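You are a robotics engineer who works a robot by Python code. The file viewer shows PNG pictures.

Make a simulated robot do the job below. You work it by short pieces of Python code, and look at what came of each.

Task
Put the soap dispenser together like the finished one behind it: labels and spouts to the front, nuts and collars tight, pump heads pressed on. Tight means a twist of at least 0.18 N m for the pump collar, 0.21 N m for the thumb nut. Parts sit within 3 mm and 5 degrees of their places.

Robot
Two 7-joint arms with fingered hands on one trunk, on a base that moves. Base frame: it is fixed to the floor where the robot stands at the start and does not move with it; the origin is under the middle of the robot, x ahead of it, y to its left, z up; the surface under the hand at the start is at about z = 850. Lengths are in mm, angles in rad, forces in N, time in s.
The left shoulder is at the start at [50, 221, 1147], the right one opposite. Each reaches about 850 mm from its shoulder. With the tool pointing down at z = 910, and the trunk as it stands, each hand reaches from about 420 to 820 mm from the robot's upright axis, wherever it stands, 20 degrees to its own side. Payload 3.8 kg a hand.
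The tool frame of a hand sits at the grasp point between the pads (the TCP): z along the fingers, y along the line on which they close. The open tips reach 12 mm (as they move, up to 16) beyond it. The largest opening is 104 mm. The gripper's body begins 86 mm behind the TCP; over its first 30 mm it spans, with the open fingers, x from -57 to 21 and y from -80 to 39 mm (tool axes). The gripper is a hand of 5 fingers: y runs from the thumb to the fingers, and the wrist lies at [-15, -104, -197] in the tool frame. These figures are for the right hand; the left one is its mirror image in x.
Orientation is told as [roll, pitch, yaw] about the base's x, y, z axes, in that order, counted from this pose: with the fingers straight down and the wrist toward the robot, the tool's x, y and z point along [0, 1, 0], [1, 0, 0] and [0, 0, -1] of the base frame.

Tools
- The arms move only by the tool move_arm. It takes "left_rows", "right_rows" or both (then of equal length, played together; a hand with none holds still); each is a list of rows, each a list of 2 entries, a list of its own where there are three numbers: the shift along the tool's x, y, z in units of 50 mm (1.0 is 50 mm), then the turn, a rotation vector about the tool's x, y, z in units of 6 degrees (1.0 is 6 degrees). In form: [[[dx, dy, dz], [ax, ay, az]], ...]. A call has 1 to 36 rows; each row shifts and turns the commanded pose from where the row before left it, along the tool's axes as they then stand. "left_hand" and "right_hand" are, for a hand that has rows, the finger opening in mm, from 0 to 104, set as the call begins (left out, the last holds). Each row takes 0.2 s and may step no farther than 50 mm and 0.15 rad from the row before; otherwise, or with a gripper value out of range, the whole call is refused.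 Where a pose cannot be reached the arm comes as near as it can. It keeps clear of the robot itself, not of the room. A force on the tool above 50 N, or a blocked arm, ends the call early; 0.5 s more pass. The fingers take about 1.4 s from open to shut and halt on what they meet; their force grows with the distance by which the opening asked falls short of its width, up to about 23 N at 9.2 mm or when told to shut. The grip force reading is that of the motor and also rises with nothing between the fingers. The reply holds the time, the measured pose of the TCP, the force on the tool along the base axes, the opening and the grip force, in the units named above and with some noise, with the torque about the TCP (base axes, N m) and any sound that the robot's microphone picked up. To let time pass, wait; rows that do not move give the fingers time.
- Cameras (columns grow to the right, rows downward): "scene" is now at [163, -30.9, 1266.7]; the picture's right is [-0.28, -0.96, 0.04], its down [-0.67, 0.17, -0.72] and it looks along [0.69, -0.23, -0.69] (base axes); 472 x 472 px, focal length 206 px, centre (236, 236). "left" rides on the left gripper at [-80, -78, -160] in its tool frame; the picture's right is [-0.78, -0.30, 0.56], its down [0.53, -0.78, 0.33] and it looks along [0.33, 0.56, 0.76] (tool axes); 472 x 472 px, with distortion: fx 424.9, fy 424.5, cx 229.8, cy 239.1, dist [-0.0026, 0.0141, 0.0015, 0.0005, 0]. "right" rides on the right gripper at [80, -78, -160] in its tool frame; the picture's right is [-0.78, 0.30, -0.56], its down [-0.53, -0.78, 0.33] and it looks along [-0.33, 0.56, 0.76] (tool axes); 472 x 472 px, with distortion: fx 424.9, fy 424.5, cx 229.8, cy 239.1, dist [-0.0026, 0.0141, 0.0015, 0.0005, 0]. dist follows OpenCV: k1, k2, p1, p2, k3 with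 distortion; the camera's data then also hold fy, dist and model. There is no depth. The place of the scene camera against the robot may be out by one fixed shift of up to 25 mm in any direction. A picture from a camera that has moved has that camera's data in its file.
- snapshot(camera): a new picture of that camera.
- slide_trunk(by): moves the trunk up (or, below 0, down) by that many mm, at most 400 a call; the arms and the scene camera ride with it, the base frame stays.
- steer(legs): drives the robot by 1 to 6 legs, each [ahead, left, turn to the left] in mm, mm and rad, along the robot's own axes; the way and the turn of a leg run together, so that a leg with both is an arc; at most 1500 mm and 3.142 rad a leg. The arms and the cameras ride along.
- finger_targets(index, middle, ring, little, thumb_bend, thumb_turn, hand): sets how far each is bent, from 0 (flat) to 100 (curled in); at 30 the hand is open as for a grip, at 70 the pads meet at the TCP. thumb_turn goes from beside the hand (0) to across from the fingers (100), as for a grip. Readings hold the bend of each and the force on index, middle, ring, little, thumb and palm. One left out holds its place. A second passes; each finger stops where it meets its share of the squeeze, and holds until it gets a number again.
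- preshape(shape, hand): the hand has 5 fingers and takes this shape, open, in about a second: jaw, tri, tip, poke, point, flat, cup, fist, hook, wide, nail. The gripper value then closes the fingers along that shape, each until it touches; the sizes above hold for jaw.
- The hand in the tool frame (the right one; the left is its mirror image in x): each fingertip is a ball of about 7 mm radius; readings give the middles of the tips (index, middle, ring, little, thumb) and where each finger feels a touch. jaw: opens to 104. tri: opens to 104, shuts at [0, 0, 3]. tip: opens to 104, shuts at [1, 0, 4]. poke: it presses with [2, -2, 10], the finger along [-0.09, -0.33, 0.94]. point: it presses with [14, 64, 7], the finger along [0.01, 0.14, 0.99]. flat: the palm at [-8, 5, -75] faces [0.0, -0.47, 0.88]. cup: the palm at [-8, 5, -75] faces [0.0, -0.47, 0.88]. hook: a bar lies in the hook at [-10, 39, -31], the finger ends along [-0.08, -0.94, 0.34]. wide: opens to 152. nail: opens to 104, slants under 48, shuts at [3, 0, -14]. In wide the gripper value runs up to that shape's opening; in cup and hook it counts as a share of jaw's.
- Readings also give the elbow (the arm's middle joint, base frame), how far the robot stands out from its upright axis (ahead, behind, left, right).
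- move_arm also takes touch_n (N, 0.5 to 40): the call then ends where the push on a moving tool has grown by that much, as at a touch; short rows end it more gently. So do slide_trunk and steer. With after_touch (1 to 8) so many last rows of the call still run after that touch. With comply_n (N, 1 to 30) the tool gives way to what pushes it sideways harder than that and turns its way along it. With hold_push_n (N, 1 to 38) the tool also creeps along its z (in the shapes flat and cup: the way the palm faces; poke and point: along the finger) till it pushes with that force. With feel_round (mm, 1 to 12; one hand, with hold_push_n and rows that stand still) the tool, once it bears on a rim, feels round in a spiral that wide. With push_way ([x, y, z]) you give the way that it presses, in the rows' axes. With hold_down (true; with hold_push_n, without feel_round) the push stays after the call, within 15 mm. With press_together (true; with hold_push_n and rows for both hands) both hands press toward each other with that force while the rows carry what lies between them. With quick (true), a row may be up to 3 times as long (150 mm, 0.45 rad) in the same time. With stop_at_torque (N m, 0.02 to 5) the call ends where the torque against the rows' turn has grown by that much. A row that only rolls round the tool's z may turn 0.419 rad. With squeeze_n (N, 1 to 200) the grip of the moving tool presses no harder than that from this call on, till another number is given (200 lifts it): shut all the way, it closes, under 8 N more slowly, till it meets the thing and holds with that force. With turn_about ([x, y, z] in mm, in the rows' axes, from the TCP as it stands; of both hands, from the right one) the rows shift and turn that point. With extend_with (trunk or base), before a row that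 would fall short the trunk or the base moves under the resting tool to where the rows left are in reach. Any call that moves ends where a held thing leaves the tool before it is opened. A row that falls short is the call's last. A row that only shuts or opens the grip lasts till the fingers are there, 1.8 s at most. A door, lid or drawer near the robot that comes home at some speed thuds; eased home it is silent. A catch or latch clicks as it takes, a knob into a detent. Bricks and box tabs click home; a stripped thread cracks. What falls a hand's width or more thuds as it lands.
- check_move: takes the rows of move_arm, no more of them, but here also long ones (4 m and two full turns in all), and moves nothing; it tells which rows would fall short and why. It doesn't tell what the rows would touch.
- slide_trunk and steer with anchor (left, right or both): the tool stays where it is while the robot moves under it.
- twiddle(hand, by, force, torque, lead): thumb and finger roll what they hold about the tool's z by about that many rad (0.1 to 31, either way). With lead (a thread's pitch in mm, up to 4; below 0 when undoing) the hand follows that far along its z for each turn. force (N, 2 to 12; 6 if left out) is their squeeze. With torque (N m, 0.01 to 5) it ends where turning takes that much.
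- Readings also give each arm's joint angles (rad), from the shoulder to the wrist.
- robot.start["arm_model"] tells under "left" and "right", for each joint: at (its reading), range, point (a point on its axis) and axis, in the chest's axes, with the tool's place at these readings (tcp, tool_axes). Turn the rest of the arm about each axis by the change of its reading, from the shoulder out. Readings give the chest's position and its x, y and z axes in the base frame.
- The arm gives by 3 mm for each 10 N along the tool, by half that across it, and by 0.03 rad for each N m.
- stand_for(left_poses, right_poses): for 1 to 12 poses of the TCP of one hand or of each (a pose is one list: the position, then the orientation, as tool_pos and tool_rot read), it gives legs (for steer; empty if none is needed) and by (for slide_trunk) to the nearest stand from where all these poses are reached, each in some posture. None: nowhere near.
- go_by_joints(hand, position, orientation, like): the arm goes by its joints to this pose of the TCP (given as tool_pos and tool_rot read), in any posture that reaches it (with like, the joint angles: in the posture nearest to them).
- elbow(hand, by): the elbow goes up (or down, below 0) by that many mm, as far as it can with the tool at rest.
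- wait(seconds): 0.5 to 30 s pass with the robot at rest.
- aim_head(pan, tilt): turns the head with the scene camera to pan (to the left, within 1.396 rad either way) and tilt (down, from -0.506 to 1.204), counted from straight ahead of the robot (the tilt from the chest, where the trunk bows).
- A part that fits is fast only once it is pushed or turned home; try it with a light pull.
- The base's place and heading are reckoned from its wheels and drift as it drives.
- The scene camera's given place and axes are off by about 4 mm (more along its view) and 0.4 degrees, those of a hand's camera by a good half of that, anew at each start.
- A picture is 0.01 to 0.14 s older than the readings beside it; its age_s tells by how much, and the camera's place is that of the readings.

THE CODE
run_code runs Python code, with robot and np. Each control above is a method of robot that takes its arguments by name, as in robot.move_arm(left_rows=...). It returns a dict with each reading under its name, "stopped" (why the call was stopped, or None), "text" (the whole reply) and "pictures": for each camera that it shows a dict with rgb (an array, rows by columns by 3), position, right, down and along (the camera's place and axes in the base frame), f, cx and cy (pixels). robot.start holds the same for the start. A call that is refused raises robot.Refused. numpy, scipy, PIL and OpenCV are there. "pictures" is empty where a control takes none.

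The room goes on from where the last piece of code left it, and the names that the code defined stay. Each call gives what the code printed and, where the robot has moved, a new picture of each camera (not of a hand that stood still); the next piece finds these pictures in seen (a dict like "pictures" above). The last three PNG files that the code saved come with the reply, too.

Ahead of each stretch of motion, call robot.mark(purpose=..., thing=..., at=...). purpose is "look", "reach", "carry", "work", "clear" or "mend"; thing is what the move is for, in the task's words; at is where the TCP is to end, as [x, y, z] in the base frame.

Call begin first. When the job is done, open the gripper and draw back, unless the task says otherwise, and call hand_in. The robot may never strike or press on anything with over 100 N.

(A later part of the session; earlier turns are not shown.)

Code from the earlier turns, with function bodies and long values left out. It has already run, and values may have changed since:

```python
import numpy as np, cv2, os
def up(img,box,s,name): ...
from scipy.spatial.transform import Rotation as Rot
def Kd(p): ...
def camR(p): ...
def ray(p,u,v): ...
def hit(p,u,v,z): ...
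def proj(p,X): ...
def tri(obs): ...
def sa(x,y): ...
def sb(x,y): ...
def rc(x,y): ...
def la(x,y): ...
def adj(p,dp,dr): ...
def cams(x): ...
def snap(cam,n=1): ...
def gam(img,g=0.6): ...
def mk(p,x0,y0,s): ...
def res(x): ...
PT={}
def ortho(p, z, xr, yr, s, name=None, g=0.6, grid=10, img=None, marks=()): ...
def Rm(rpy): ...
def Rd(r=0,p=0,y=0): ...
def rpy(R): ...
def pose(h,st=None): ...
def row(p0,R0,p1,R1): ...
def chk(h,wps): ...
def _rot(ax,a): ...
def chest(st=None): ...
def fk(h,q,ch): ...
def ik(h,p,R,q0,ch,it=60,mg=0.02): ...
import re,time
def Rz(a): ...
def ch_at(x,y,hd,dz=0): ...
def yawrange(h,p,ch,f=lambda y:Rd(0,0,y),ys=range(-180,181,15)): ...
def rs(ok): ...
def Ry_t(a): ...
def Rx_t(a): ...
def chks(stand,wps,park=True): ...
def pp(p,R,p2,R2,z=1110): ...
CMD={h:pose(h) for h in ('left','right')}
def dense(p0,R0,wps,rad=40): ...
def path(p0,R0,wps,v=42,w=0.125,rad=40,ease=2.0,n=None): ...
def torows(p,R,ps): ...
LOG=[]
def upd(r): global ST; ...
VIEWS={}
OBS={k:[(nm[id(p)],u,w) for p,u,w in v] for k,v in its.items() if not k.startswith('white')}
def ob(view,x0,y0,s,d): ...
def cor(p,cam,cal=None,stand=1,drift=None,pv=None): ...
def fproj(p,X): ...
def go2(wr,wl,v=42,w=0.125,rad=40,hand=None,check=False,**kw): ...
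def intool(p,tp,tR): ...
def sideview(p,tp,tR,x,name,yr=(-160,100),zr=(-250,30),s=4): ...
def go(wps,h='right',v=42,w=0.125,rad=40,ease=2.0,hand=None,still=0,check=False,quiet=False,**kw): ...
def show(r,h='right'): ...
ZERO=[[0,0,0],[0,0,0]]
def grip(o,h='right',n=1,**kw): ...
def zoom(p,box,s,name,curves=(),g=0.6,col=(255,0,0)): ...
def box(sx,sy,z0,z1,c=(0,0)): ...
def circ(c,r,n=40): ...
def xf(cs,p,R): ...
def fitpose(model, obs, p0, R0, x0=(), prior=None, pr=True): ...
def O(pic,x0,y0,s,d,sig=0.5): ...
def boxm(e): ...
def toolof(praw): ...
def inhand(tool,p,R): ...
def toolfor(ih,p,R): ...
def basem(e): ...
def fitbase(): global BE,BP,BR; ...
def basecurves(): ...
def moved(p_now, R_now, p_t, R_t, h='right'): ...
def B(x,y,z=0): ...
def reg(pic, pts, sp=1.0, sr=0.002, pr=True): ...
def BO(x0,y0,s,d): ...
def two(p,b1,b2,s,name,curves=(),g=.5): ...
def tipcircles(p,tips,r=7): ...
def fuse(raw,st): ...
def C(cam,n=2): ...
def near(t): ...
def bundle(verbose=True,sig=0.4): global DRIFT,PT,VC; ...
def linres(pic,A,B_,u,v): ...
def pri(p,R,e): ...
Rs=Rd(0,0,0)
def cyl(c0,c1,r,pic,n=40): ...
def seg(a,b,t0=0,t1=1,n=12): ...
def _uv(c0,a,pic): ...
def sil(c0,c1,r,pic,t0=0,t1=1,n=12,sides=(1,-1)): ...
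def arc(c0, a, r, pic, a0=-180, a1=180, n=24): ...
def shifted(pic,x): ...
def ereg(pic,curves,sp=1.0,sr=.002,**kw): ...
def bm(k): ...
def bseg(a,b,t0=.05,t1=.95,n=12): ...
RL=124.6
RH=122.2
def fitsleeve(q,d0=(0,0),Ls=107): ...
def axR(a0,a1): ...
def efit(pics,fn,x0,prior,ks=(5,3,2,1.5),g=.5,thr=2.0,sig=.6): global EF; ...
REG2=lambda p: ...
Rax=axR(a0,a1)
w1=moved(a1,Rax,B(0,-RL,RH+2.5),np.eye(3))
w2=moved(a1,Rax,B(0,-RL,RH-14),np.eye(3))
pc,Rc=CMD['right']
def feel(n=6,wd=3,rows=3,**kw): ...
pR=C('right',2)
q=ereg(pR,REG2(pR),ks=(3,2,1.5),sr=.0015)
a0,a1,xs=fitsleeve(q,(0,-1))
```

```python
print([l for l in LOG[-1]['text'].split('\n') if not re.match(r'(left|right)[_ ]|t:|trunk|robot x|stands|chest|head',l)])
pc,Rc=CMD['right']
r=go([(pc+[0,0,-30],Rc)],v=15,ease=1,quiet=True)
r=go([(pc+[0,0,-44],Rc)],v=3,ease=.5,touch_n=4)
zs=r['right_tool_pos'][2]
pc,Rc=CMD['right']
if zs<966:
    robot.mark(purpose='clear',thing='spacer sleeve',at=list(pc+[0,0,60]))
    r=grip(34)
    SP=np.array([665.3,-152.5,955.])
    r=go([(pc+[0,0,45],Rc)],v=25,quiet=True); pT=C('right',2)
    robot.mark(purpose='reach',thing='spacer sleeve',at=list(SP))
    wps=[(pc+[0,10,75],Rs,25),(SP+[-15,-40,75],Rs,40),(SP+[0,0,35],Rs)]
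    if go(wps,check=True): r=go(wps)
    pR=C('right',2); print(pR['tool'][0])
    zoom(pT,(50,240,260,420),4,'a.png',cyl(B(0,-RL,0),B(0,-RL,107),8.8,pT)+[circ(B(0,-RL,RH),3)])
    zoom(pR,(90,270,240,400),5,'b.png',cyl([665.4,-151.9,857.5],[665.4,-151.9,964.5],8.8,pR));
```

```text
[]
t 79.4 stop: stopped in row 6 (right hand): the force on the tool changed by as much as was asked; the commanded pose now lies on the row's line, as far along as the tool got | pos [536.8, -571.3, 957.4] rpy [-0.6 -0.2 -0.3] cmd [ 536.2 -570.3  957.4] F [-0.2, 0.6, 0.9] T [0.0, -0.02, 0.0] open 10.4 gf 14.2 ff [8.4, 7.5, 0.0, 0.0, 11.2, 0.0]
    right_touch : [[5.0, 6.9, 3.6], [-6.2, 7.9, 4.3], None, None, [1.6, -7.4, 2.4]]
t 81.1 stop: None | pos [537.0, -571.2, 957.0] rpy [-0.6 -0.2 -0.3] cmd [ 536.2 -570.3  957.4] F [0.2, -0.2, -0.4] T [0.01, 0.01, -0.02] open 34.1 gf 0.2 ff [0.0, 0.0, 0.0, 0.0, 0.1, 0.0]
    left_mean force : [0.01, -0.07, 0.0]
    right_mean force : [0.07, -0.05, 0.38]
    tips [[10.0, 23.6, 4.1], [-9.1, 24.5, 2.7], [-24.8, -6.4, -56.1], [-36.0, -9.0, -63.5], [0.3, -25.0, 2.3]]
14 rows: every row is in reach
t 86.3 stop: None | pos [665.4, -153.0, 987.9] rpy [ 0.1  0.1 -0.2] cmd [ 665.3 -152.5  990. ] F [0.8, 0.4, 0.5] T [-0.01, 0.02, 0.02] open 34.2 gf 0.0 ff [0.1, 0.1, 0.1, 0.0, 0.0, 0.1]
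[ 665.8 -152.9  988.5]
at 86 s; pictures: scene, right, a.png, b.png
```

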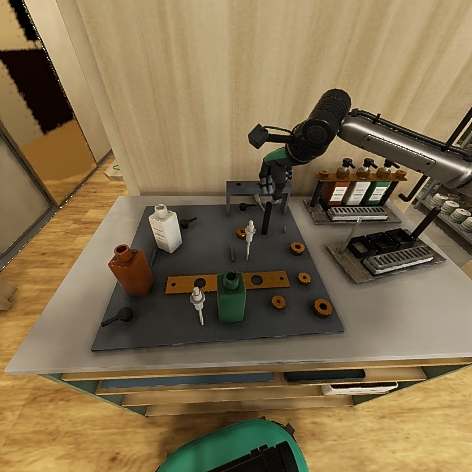

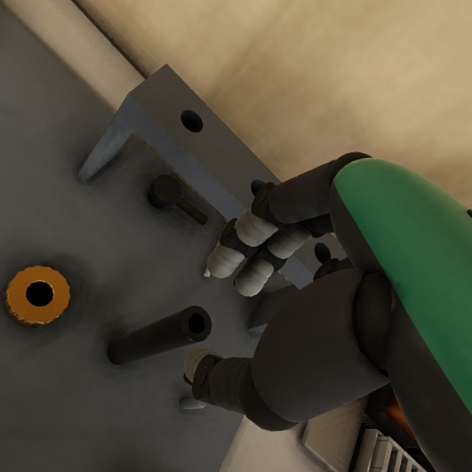

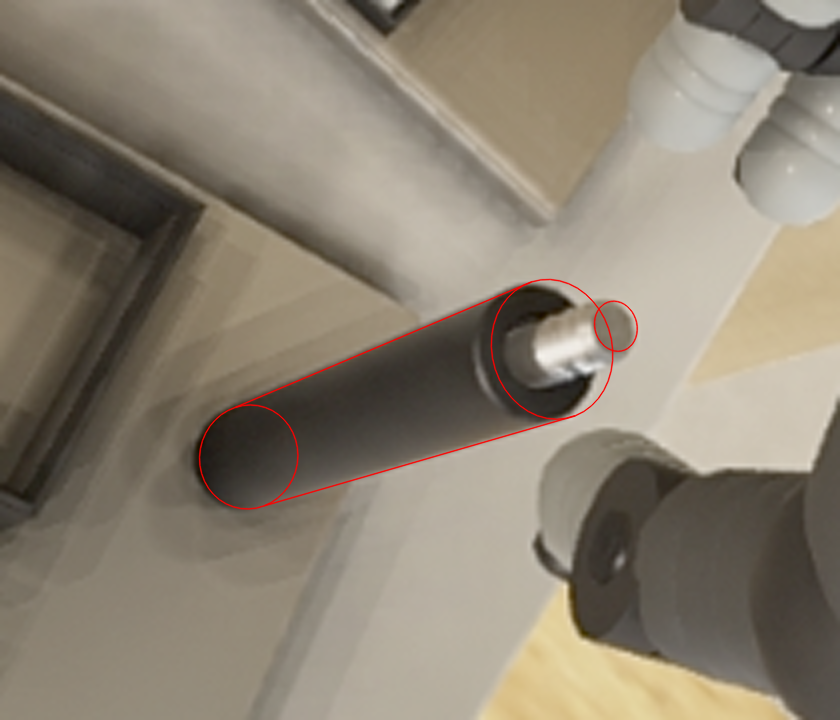

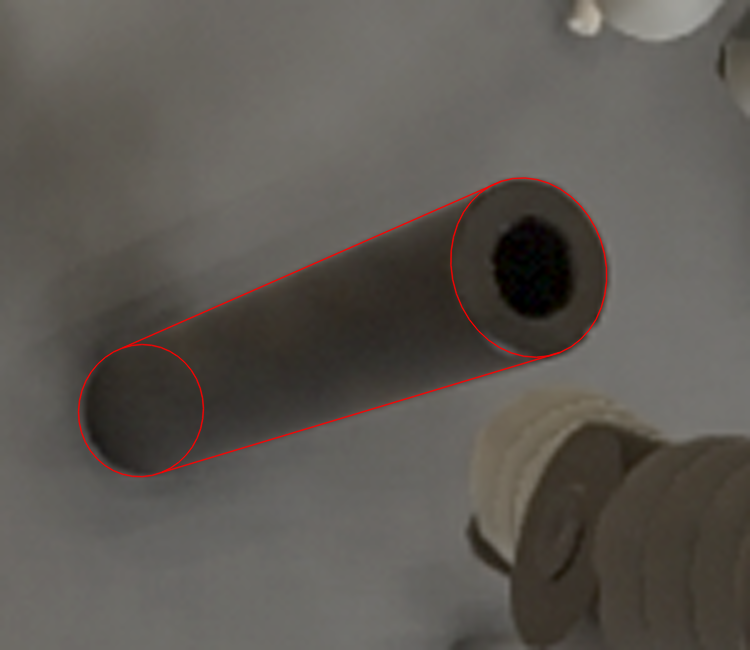

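```python
VIEWS['R8']=(pT['raw'],'right',1); ob('R8',50,240,4,{'rod2 top':(617,326),'p3 BRt':(203,208)})
PR9=pR
SP=np.array([664.6,-152.2,956.])
r=go([(SP,Rs)],v=18,hand=28)
r=grip(0,squeeze_n=14); zp=r['right_tool_pos'][2]
if 8<r['right_opening']<20:
    H1=B(0,RL,0)+[0.3,0,0]; H1[2]=1079.5+(zp-956.8)+6
    robot.mark(purpose='carry',thing='spacer sleeve',at=list(B(0,RL,96)))
    wps=[(SP+[0,0,150],Rs,50),(H1+[0,0,20],Rs,20),(H1,Rs)]
    if go(wps,check=True): r=go(wps,still=2)
    pR=C('right',2); print(pR['tool'][0]); pS=C('scene')
    REG1=lambda p:sil(B(0,RL,0),B(0,RL,RH),4,p,.12,.8)+[bseg('b BL','b FL',.03,.5,8),bseg('b BL','b BR',.02,.15,8),arc(B(0,RL,0),[0,0,1],4,p,-60,60,6),bseg('p1 FLb','p1 BLb',.05,.9,8)]
    q=ereg(pR,REG1(pR),ks=(3,2,1.5),sr=.0015)
    a0,a1,xs=fitsleeve(q,(0,-1)); print('top',a0-B(0,RL,RH),'bottom',a1-B(0,RL,RH),q['tool'][0])
    zoom(q,(0,270,260,460),4,'a.png',EF+REG1(q));
```

```text
t 87.6 stop: None | pos [664.9, -153.5, 953.9] rpy [ 0.   0.1 -0.2] cmd [ 664.6 -152.2  956. ] F [0.4, -0.1, -0.4] T [0.01, 0.01, 0.0] open 26.4 gf 0.1 ff [0.0, 0.1, 0.1, 0.0, 0.0, 0.0]
t 89.1 stop: None | pos [665.0, -153.6, 954.1] rpy [ 0.1  0.1 -0.2] cmd [ 664.6 -152.2  956. ] F [0.5, -0.4, 0.3] T [-0.04, -0.02, -0.01] open 7.5 gf 10.8 ff [6.2, 7.0, 0.0, 0.0, 10.1, 0.0]
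    left_mean force : [0.0, 0.24, 0.01]
    right_mean force : [-0.13, -0.14, 0.16]
    right_touch : [[6.2, 9.6, 3.8], [-4.9, 7.9, 4.9], None, None, [0.7, -6.0, 3.5]]
    tips [[9.2, 12.6, 3.3], [-9.3, 11.7, 4.0], [-24.9, -6.7, -59.3], [-35.0, -8.8, -65.7], [1.0, -10.5, 2.9]]
at 89 s; pictures: scene, right
```

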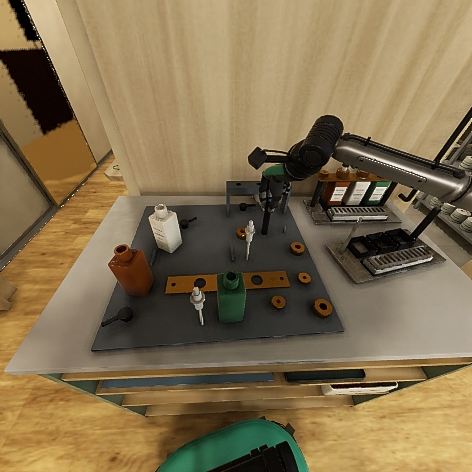

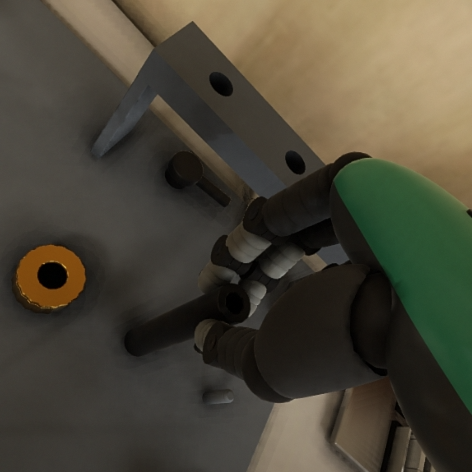

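```python
H1=B(0,RL,0)+[-0.3,0.5,0]; H1[2]=1079.5+(zp-956.8)+7.5
robot.mark(purpose='carry',thing='spacer sleeve',at=list(B(0,RL,96)))
wps=[(SP+[0,0,150],Rs,50),(H1+[0,0,20],Rs,20),(H1,Rs)]
if go(wps,check=True): r=go(wps,still=2)
pR=C('right',2); print(pR['tool'][0]); pS=C('scene')
REG1=lambda p:sil(B(0,RL,0),B(0,RL,RH),4,p,.12,.8)+[bseg('b BL','b FL',.03,.5,8),bseg('b BL','b BR',.02,.15,8),arc(B(0,RL,0),[0,0,1],4,p,-60,60,6),bseg('p1 FLb','p1 BLb',.05,.9,8)]
q=ereg(pR,REG1(pR),ks=(3,2,1.5),sr=.0015)
def fitsleeve(q,d0=(0,0),Ls=107,z0=-8,y0=1.3):
    t,Rr=q['tool']
    def ends(x):
        a0=t+Rr@[x[0],x[1],x[2]]; d=np.array([x[3]-x[0],x[4]-x[1],0]); d[2]=np.sqrt(Ls**2-d@d); return a0,a0+Rr@d
    def fn(x):
        a0,a1=ends(x); a=a1-a0
        return [(0,c_) for c_ in sil(a0,a1,x[5],q,.35,.97,16)+[arc(a1,a,x[5],q,-80,80,20),arc(a0,a,x[5],q,100,260,14),arc(a0,a,x[6],q)]]
    x=efit([q],fn,[-.5,y0,z0,d0[0],y0+d0[1],8.8,4.45],lambda x:np.array([x[0]/1.5,(x[1]-y0)/2,(x[2]-z0)/.5,(x[5]-8.8)/.1,(x[6]-4.45)/.2]),ks=(7,4,2,1.5))
    print('  sleeve in hand',x); return ends(x)+(x,)
a0,a1,xs=fitsleeve(q,(0,0),z0=-10.5,y0=2.5); print('top',a0-B(0,RL,RH),'bottom',a1-B(0,RL,RH),q['tool'][0])
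zoom(q,(0,270,260,460),4,'a.png',EF+REG1(q));
```

```text
11 rows: every row is in reach
t 91.8 stop: None | pos [535.7, -323.2, 1083.0] rpy [ 0.1  0.1 -0.2] cmd [ 536.5 -320.9 1084.3] F [-0.3, 0.1, 0.3] T [0.0, -0.01, 0.01] open 8.0 gf 13.6 ff [6.7, 8.1, 0.1, 0.1, 12.6, 0.1]
    left_mean force : [0.28, 0.39, 0.32]
    right_mean force : [0.09, 0.11, -0.54]
    right_touch : [[5.9, 10.7, 3.9], [-6.2, 6.9, 3.9], None, None, [0.9, -5.8, 2.7]]
[ 535.3 -323.  1083.4]
efit: 39/54 pts, median |res| 0.44 px, within .7px 67%
  reg [-0.6 -0.4 -0.3] [-0.0, 0.01, -0.0]
efit: 86/90 pts, median |res| 0.22 px, within .7px 91%
  sleeve in hand [  1.8   1.9 -10.3   3.7   0.8   8.8   4.4]
top [ -0.2  -0.2 109. ] bottom [-1.7  1.8  2. ] [ 534.6 -323.4 1083.1]
at 92 s; pictures: scene, right, a.png
```

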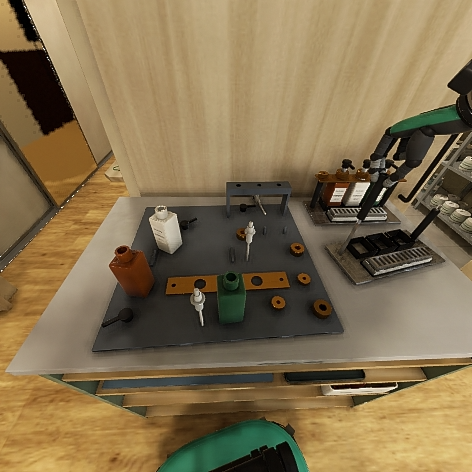

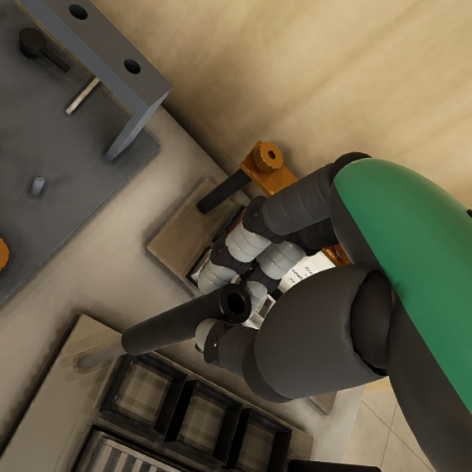

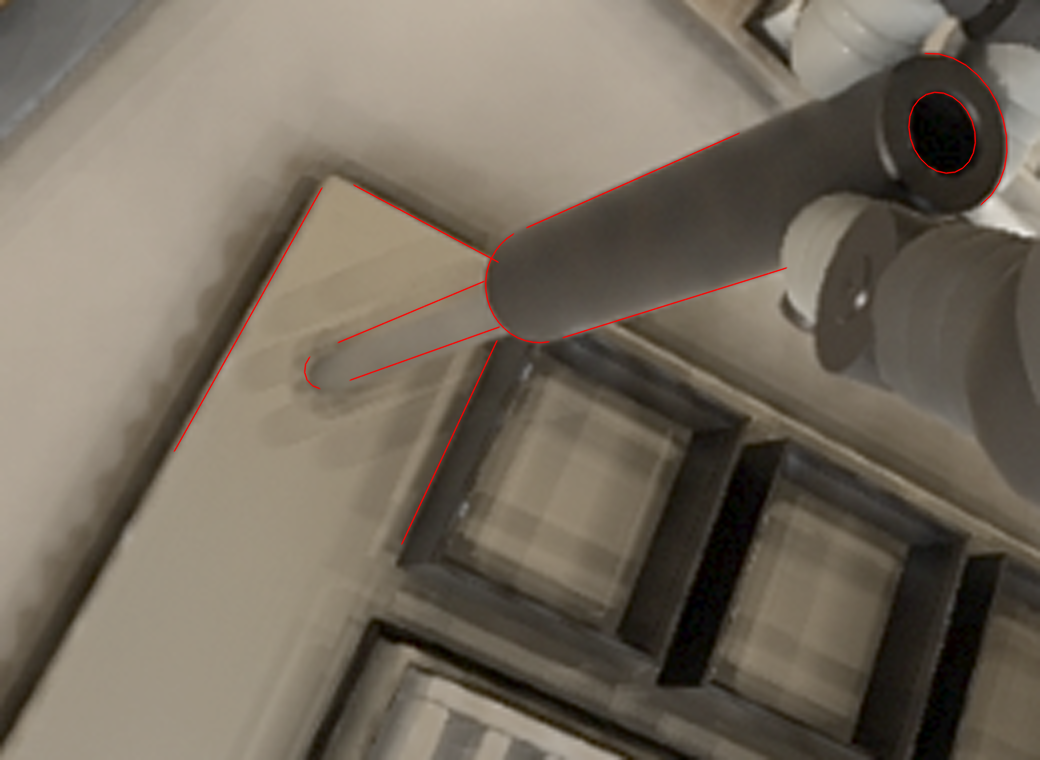

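```python
Rax=axR(a0,a1); aim=B(0,RL,RH)+[-0.2,-0.6,0]
w1=moved(a1,Rax,aim+[0,0,-1],np.eye(3)); w2=moved(a1,Rax,aim+[0,0,-16],np.eye(3)); print(w1[0],np.degrees(rpy(w1[1])))
r=go([(w1[0],w1[1],0),w2],v=2.5,w=.01,ease=.5,touch_n=3)
pR=C('right',2)
q=ereg(pR,REG1(pR),ks=(3,2,1.5),sr=.0015)
a0,a1,xs=fitsleeve(q,(1.9,-1),z0=-10.5,y0=1.9); print('top',a0-B(0,RL,RH),'bottom',a1-B(0,RL,RH),q['tool'][0])
pS=C('scene'); zoom(pS,(335,170,405,260),8,'b.png');
```

```text
[ 536.7 -321.5 1081.3] [-1.1 -0.8  0. ]
t 94.0 stop: None | pos [535.9, -321.1, 1067.4] rpy [-0.9 -0.9 -0.1] cmd [ 536.7 -321.5 1066.3] F [0.6, 0.2, 1.8] T [0.03, 0.0, 0.0] open 7.6 gf 14.2 ff [8.4, 8.9, 0.0, 0.1, 13.4, 0.0]
    right_touch : [[7.1, 10.9, 3.8], [-6.5, 8.0, 4.0], None, None, [0.7, -5.9, 4.1]]
efit: 37/54 pts, median |res| 0.56 px, within .7px 68%
  reg [-0.3 -0.4  0. ] [-0.03, 0.02, 0.0]
efit: 86/90 pts, median |res| 0.22 px, within .7px 93%
  sleeve in hand [  1.8   1.9 -10.3   2.6  -0.3   8.8   4.4]
top [ 0.8  0.9 93.8] bottom [  0.1   0.  -13.2] [ 535.8 -322.5 1067.8]
at 94 s; pictures: scene, right, b.png
```

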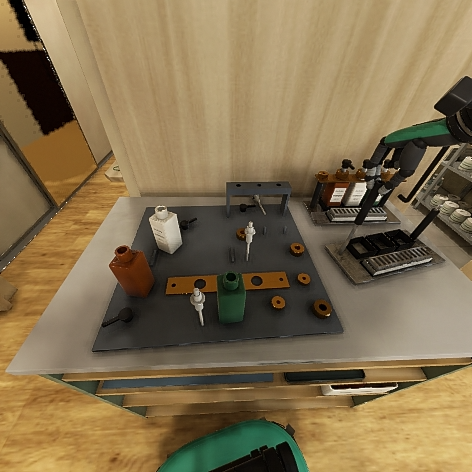

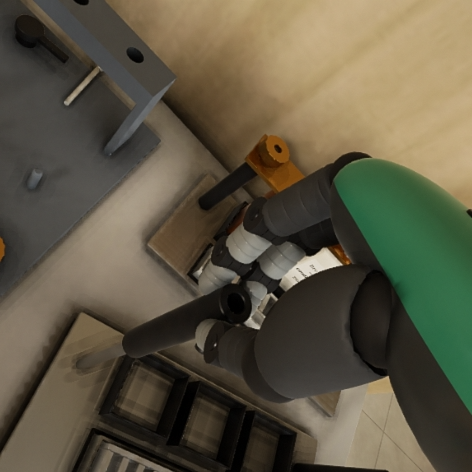

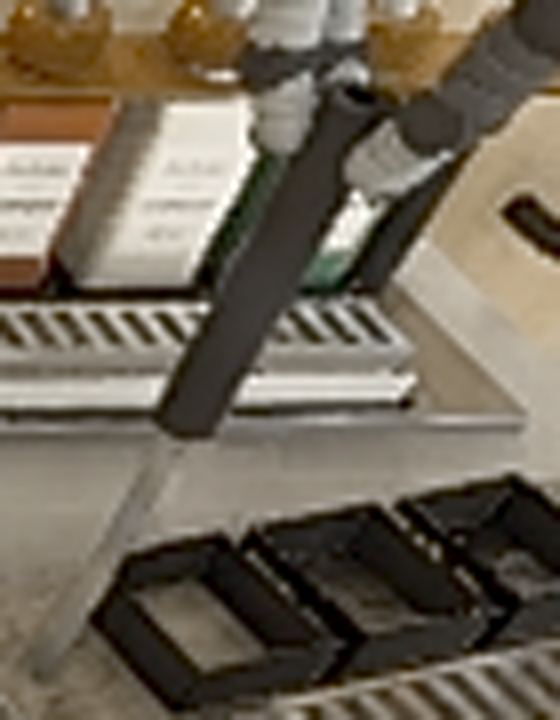

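```python
pc,Rc=CMD['right']
r=go([(np.r_[pc[:2]+[-.6,-.6],963],Rc)],v=18,ease=1.5,quiet=True)
r=go([(np.r_[pc[:2]+[-.6,-.6],949],Rc)],v=3,ease=.5,touch_n=4)
pc,Rc=CMD['right']
if r['right_tool_pos'][2]<958:
    robot.mark(purpose='clear',thing='spacer sleeve',at=list(pc+[0,0,60]))
    r=grip(40)
def chkpath(wps,v=400,w=.9):
    p,R=CMD['right']; rows=[]
    for w_ in wps:
        ang=Rot.from_matrix(R.T@w_[1]).magnitude(); rows.append(row(p,R,np.array(w_[0],float),w_[1])); p,R=np.array(w_[0],float),w_[1]
    t=robot.check_move(right_rows=rows)['text']; return ' | '.join(l[:300] for l in t.split('\n') if 'fingertips' not in l)
for a in (55,135):
    g=np.array([457.2,6.6,980]); d=B(0,-65.8,121)
    print(a,chkpath([(pc+[0,0,90],Rc),(g+[0,0,60],Rd(0,0,a)),(g,Rd(0,0,a)),(g+[0,-20,80],Rd(0,0,a)),((440,-300,1060),Rd(0,0,a-100)),(d+[0,0,50],Rd(0,0,a-174)),(d,Rd(0,0,a-174))]))
ortho(VC['L0'],964.5,(420,500),(-35,50),8,'a.png');
```

```text
t 97.5 stop: None | pos [536.0, -323.3, 947.1] rpy [-0.9 -0.7 -0.1] cmd [ 536.1 -322.1  949. ] F [0.9, 0.3, -0.7] T [0.03, -0.02, 0.0] open 7.2 gf 10.3 ff [7.6, 6.6, 0.1, 0.1, 9.2, 0.0]
    right_touch : [[5.9, 9.0, 3.4], [-4.9, 7.7, 5.3], None, None, [0.3, -5.7, 2.7]]
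t 99.4 stop: None | pos [536.0, -323.2, 947.3] rpy [-0.9 -0.7 -0.1] cmd [ 536.1 -322.1  949. ] F [-0.1, 0.4, -0.5] T [0.02, 0.0, 0.01] open 37.7 gf 0.1 ff [0.0, 0.0, 0.0, 0.0, 0.1, 0.1]
    left_mean force : [-0.01, 0.09, -0.01]
    right_mean force : [-0.3, 0.04, -0.08]
    tips [[9.5, 26.4, 4.4], [-9.3, 26.9, 3.9], [-24.4, -6.6, -55.0], [-36.8, -8.7, -62.5], [0.0, -28.5, 3.9]]
55 right hand would fall short: row 5 (row 5: joint 4 at its end (1 is at the shoulder); short by 208.0 mm and 1.274 rad; another posture of the arm reaches the last pose; with extend_with the robot looks for a place from which the rows are in reach)
135 every row is in reach
at 99 s; pictures: scene, right, a.png
```

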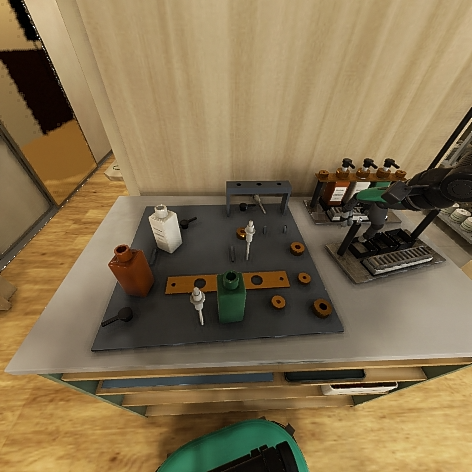

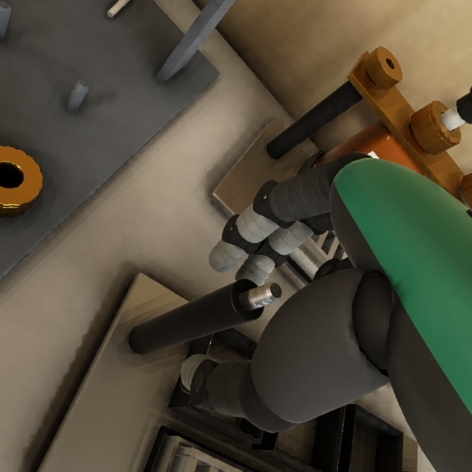

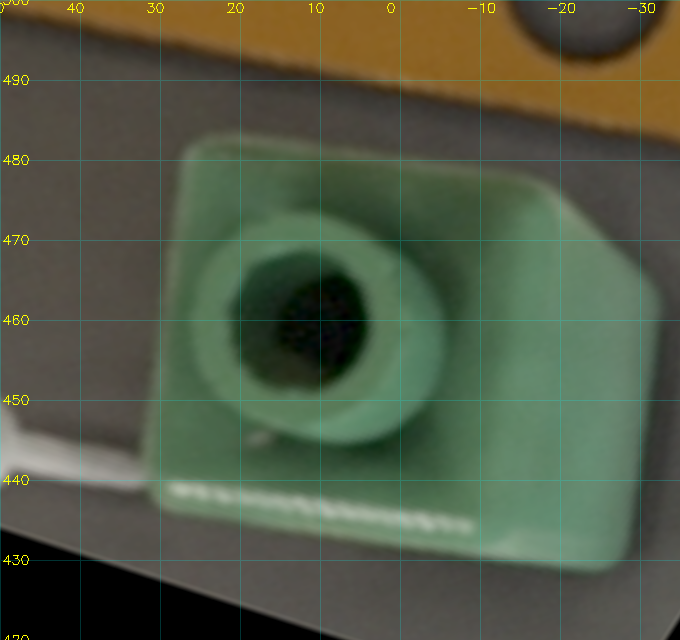

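```python
pT=C('right',2)
g=np.array([457.2,6.6,980]); Rg=Rd(0,0,135)
robot.mark(purpose='reach',thing='green bottle',at=list(g))
wps=[(pc+[0,0,95],Rc,35),((470,-40,1050),Rd(0,0,125),30),(g+[0,0,40],Rg)]
if go(wps,check=True): r=go(wps,hand=40); print(r['right_joint angles'],r['right_elbow'])
pR=C('right',2); print(pR['tool'][0])
def bottle(p,R,pic,W=46.5,Hs=104.5,Hn=125):
    return xf(box(W,W,0,Hs),p,R)+[c_ for c_ in cyl(p+R@[0,0,Hs],p+R@[0,0,Hn],12.4,pic)]+xf([circ((0,0,Hn),8.6)],p,R)
zoom(pR,(40,220,300,450),4.3,'a.png',bottle(np.array([457.2,6.6,860]),Rz(-6.7),pR))
zoom(pT,(40,250,400,472),3,'b.png',basecurves()+cyl(B(0,RL,0),B(0,RL,103),8.8,pT));
```

```text
23 rows: every row is in reach
t 104.4 stop: None | pos [457.9, 5.1, 1019.3] rpy [  0.1   0.2 135.2] cmd [ 457.2    6.6 1020. ] F [1.0, -0.2, 0.2] T [0.01, 0.0, 0.02] open 37.7 gf 0.1 ff [0.1, 0.0, 0.1, 0.0, 0.0, 0.0]
[1.552, 0.773, -1.203, 1.888, 2.154, -1.618, -1.162] [369.7, -322.3, 1124.2]
[ 458.6    5.3 1019.2]
at 104 s; pictures: scene, right, a.png, b.png
```

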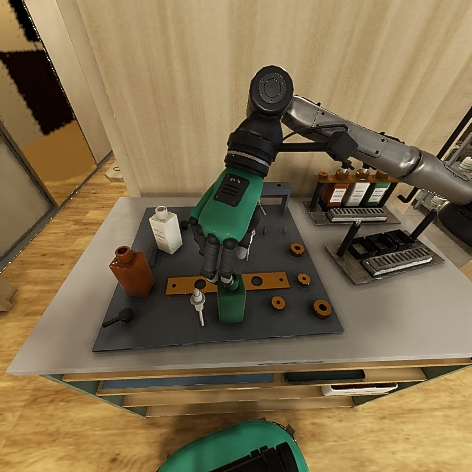

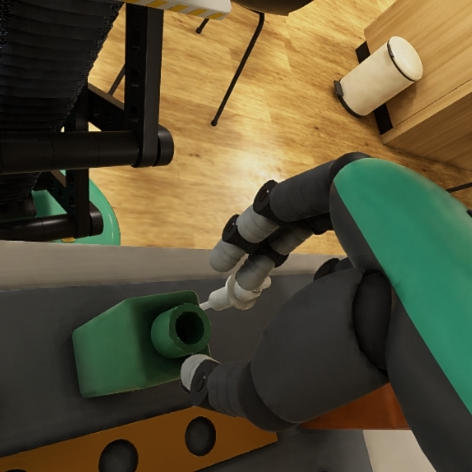

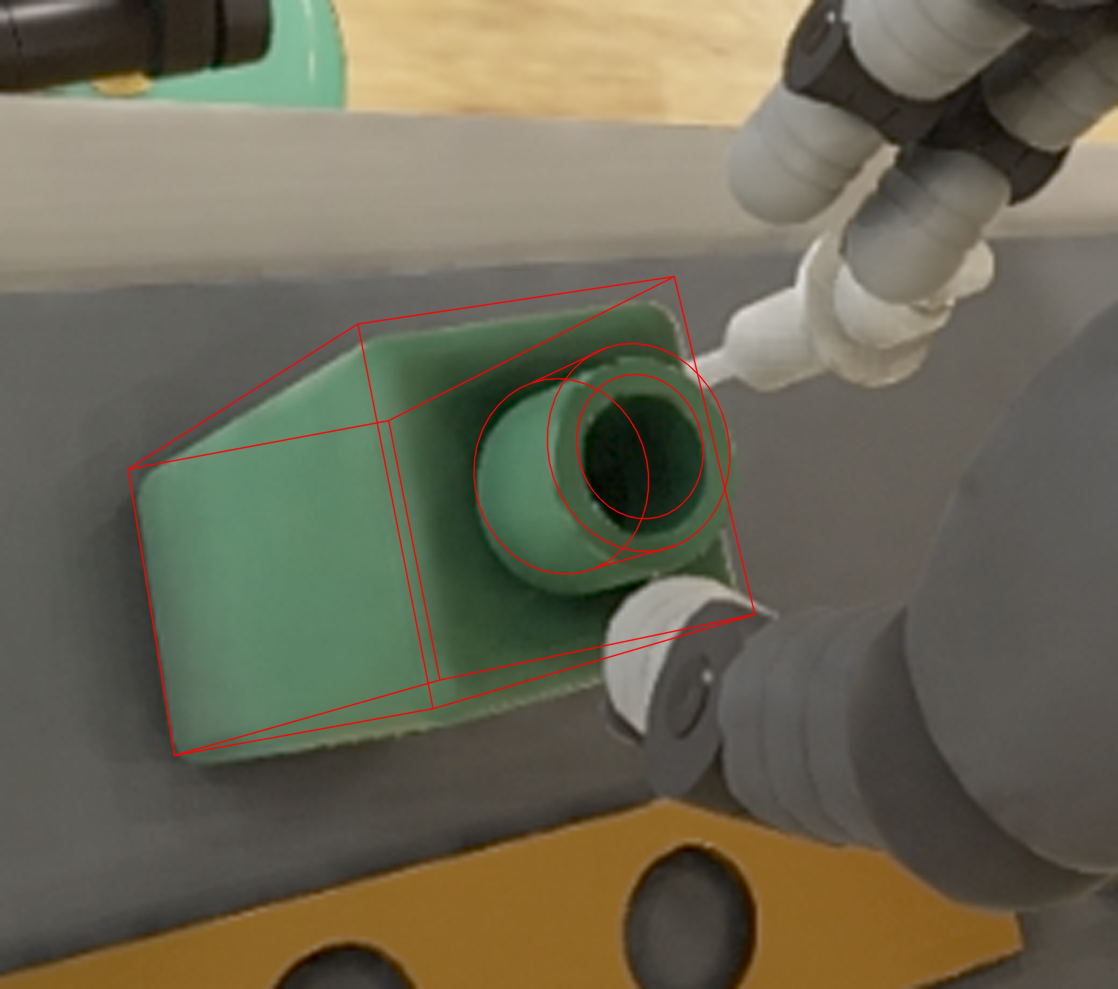

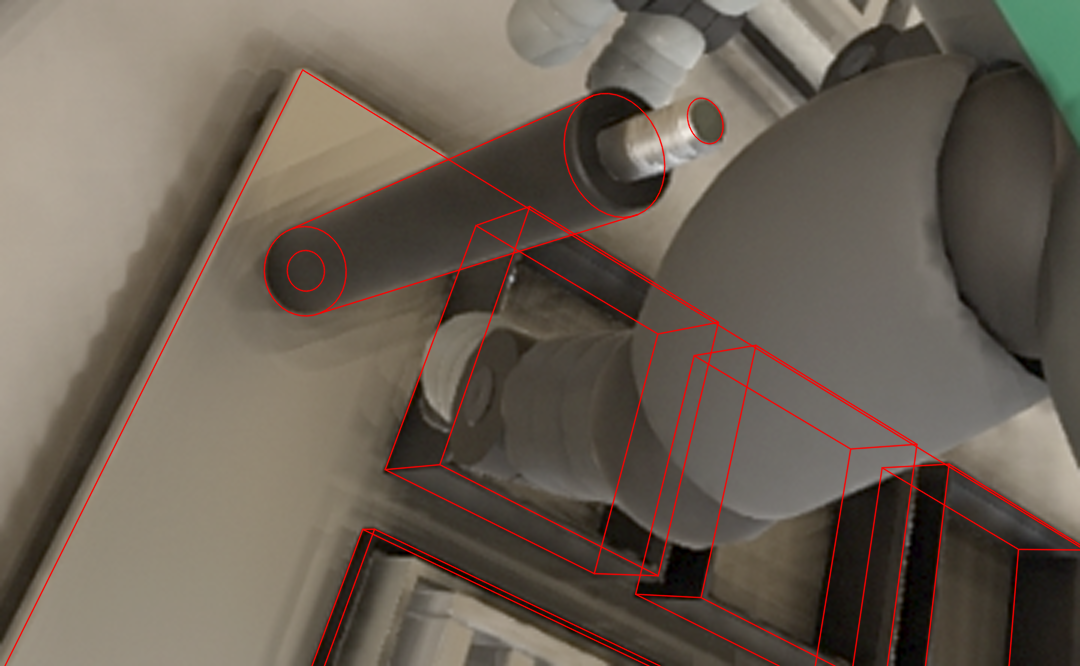

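```python
VIEWS['R10']=(pR['raw'],'right',1); ob('R10',40,220,4.3,{'green top':(646,463),'plate big1':(690,921),'plate BL':(1023,947)})
VIEWS['R9']=(pT['raw'],'right',1); ob('R9',40,250,3,{'rod1 top':(707,121),'b BL':(303,69),'p1 FLb':(386,468),'fr BLt':(369,528),'p3 BLt':(946,464),'p2 FLb':(636,594)})
VIEWS['R11']=(PR9['raw'],'right',1); ob('R11',90,270,5,{'sleeve1 top':(533,268)}); ob('R11',0,0,1,{'rack hole1':(191.7,121),'collarC':(39,293.5)})
for k in ('pump1 tip','head3','grate c3','tray FR'): OBS.pop(k,None)
bundle(False); 
import io,contextlib
with contextlib.redirect_stdout(io.StringIO()): fitbase()
print(BP,Rot.from_matrix(BR).as_euler('xyz',degrees=True),BE)
for k in ('plate hole L','plate hole R','plate big1','plate big2','white top','amber top','green top','mat FR','mat BR','pump1 top','pump2 top','sleeve1 top','collarA','collarB','collarC','nutA','nutB','head1','head2','pump3 tip'): print(k,PT[k])
```

```text
{'scene': array([-14.9056,  -4.9339,   1.2368,  -0.0037,  -0.0047,   0.0019]), 'left': array([-0.2124, -3.1008, -0.4835, -0.0032,  0.0004,  0.0033]), 'right': array([-1.6016,  1.9144, -0.6293, -0.0021,  0.0047,  0.0007])} [ 0.4763  0.1636 -0.0017] 109.47043323216187
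right mount shift in tool axes [ 0.4 -2.3  1. ] tip res [ 0.2 -0.1 -0.5  0.5  0.7  1.5  1.  -0.7  0.6 -1.5  0.2  2.   0.4  1.5 -1.   0.7]
{'S0': array([-0.9,  0.1, -0.1]), 'L0': array([ 0.5, -1.3,  0.7]), 'R0': array([0. , 0.4, 0.2]), 'S1': array([ 1.3, -0.1, -0.8]), 'L1': array([ 1. ,  0.6, -0.2]), 'R1': array([ 0.3, -0.2, -0.2]), 'S2': array([0., 0., 0.]), 'L2': array([ 0.1, -0.8, -0.1]), 'R2': array([0.1, 0.2, 0. ]), 'R5': array([ 0.3, -0.3, -0.2]), 'S5': array([-0.2, -0. ,  1. ]), 'R6': array([-0.7,  0.1, -0. ]), 'R7': array([0. , 0.4, 0.3]), 'R8': array([-0.1, -0. ,  0.1]), 'R10': array([-0.9, -0.2,  0.2]), 'R9': array([ 0.1,  0. , -0.1]), 'R11': array([ 0.1,  0.1, -0.4])}
[ 536.4 -446.2  861.9] [-0.   0.  -0.4] [ 90.   37.3 143.7 124.6 122.4  65.8  27.1  21.4 -85.2 -38.7  93.2   4.7]
plate hole L [550.6 114.5 864.5]
plate hole R [ 501.2 -129.8  865.5]
plate big1 [539.   56.5 864. ]
plate big2 [526.7  -8.2 863.8]
white top [681.  113.8 985.4]
amber top [565.5 185.2 984.9]
green top [458.    6.5 984.6]
mat FR [ 361.  -202.4  857.4]
mat BR [ 790.5 -287.3  856.9]
pump1 top [582.9 -70.7 987. ]
pump2 top [447.8  65.7 986. ]
sleeve1 top [ 665.5 -151.7  964.4]
collarA [ 576.3 -209.7  876.9]
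collarB [ 409.4 -177.8  878.3]
collarC [669.1 -86.4 878.2]
nutA [ 485.5 -179.4  874.1]
nutB [445.  -94.8 875.2]
head1 [748.1  68.4 877. ]
head2 [ 787.  -125.5  878.6]
pump3 tip [ 750.7 -190.1  862.3]
at 104 s; pictures: none, as the robot has not moved
```

```python
g=np.array([458.8,6.8,980.5])
r=go([(g,Rg)],v=16)
r=grip(0,squeeze_n=16)
tg=pose('right')
IH=inhand((tg[0],Rg),np.array([458.8,6.4,860]),Rz(-6.7-180))   # bottle frame: label toward its -x
print(IH[0])
if 14<r['right_opening']<28:
    hp,hR=toolfor(IH,B(0,-65.8,21.4+14),BR); print(hp,np.degrees(rpy(hR)))
    robot.mark(purpose='carry',thing='green bottle',at=list(hp-[0,0,35]))
    wps=[(g+[0,-6,45],Rg,15),(g+[-5,-70,80],Rd(0,0,118),50),((440,-330,1065),Rd(0,0,35),90),((hp[0]-25,hp[1]+15,1060),Rd(0,0,-28),35),(hp,hR)]
    if go(wps,check=True): r=go(wps,still=2)
    pR=C('right',2); pS=C('scene')
    bp=pR['tool'][0]+pR['tool'][1]@IH[0]; bR=pR['tool'][1]@IH[1]
    zoom(pR,(0,210,300,450),4,'a.png',bottle(bp,bR,pR)+basecurves()); zoom(pS,(360,170,460,280),8,'b.png',bottle(bp,bR,pS))
```

```text
t 105.6 stop: None | pos [457.5, 5.9, 978.3] rpy [ -0.1   0.  134.9] cmd [458.8   6.8 980.5] F [0.0, 0.2, -1.0] T [0.0, 0.0, 0.0] open 37.7 gf 0.0 ff [0.0, 0.0, 0.0, 0.0, 0.1, 0.0]
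t 107.1 stop: None | pos [457.7, 5.9, 978.4] rpy [ -0.1   0.  134.9] cmd [458.8   6.8 980.5] F [-0.4, -0.3, 0.5] T [0.01, 0.0, 0.03] open 16.4 gf 15.9 ff [7.9, 8.6, 0.0, 0.1, 15.5, 0.0]
    left_mean force : [0.07, 0.07, 0.02]
    right_mean force : [0.26, 0.11, 0.24]
    right_touch : [[6.7, 12.0, 3.9], [-5.8, 13.3, 3.3], None, None, [0.4, -9.8, 2.8]]
    tips [[8.6, 16.2, 3.8], [-8.2, 16.7, 3.6], [-25.1, -7.2, -59.7], [-36.3, -7.6, -66.2], [0.1, -14.1, 1.6]]
[ -1.1  -0.4 118.4]
[ 537.1 -511.4 1015.7] [ -0.    0.  -38.7]
28 rows: every row is in reach
t 113.3 stop: None | pos [536.1, -513.8, 1015.2] rpy [ -0.3  -0.1 -38.5] cmd [ 537.1 -511.4 1015.7] F [-0.1, -0.6, -1.0] T [-0.01, 0.02, -0.02] open 15.8 gf 15.9 ff [9.2, 8.8, 0.0, 0.1, 15.2, 0.1]
    left_mean force : [0.03, -0.47, -0.16]
    right_mean force : [-0.17, -0.42, -0.23]
    right_touch : [[6.5, 12.0, 4.2], [-6.3, 13.4, 3.1], None, None, [0.6, -9.8, 3.6]]
at 113 s; pictures: scene, right, a.png, b.png
```

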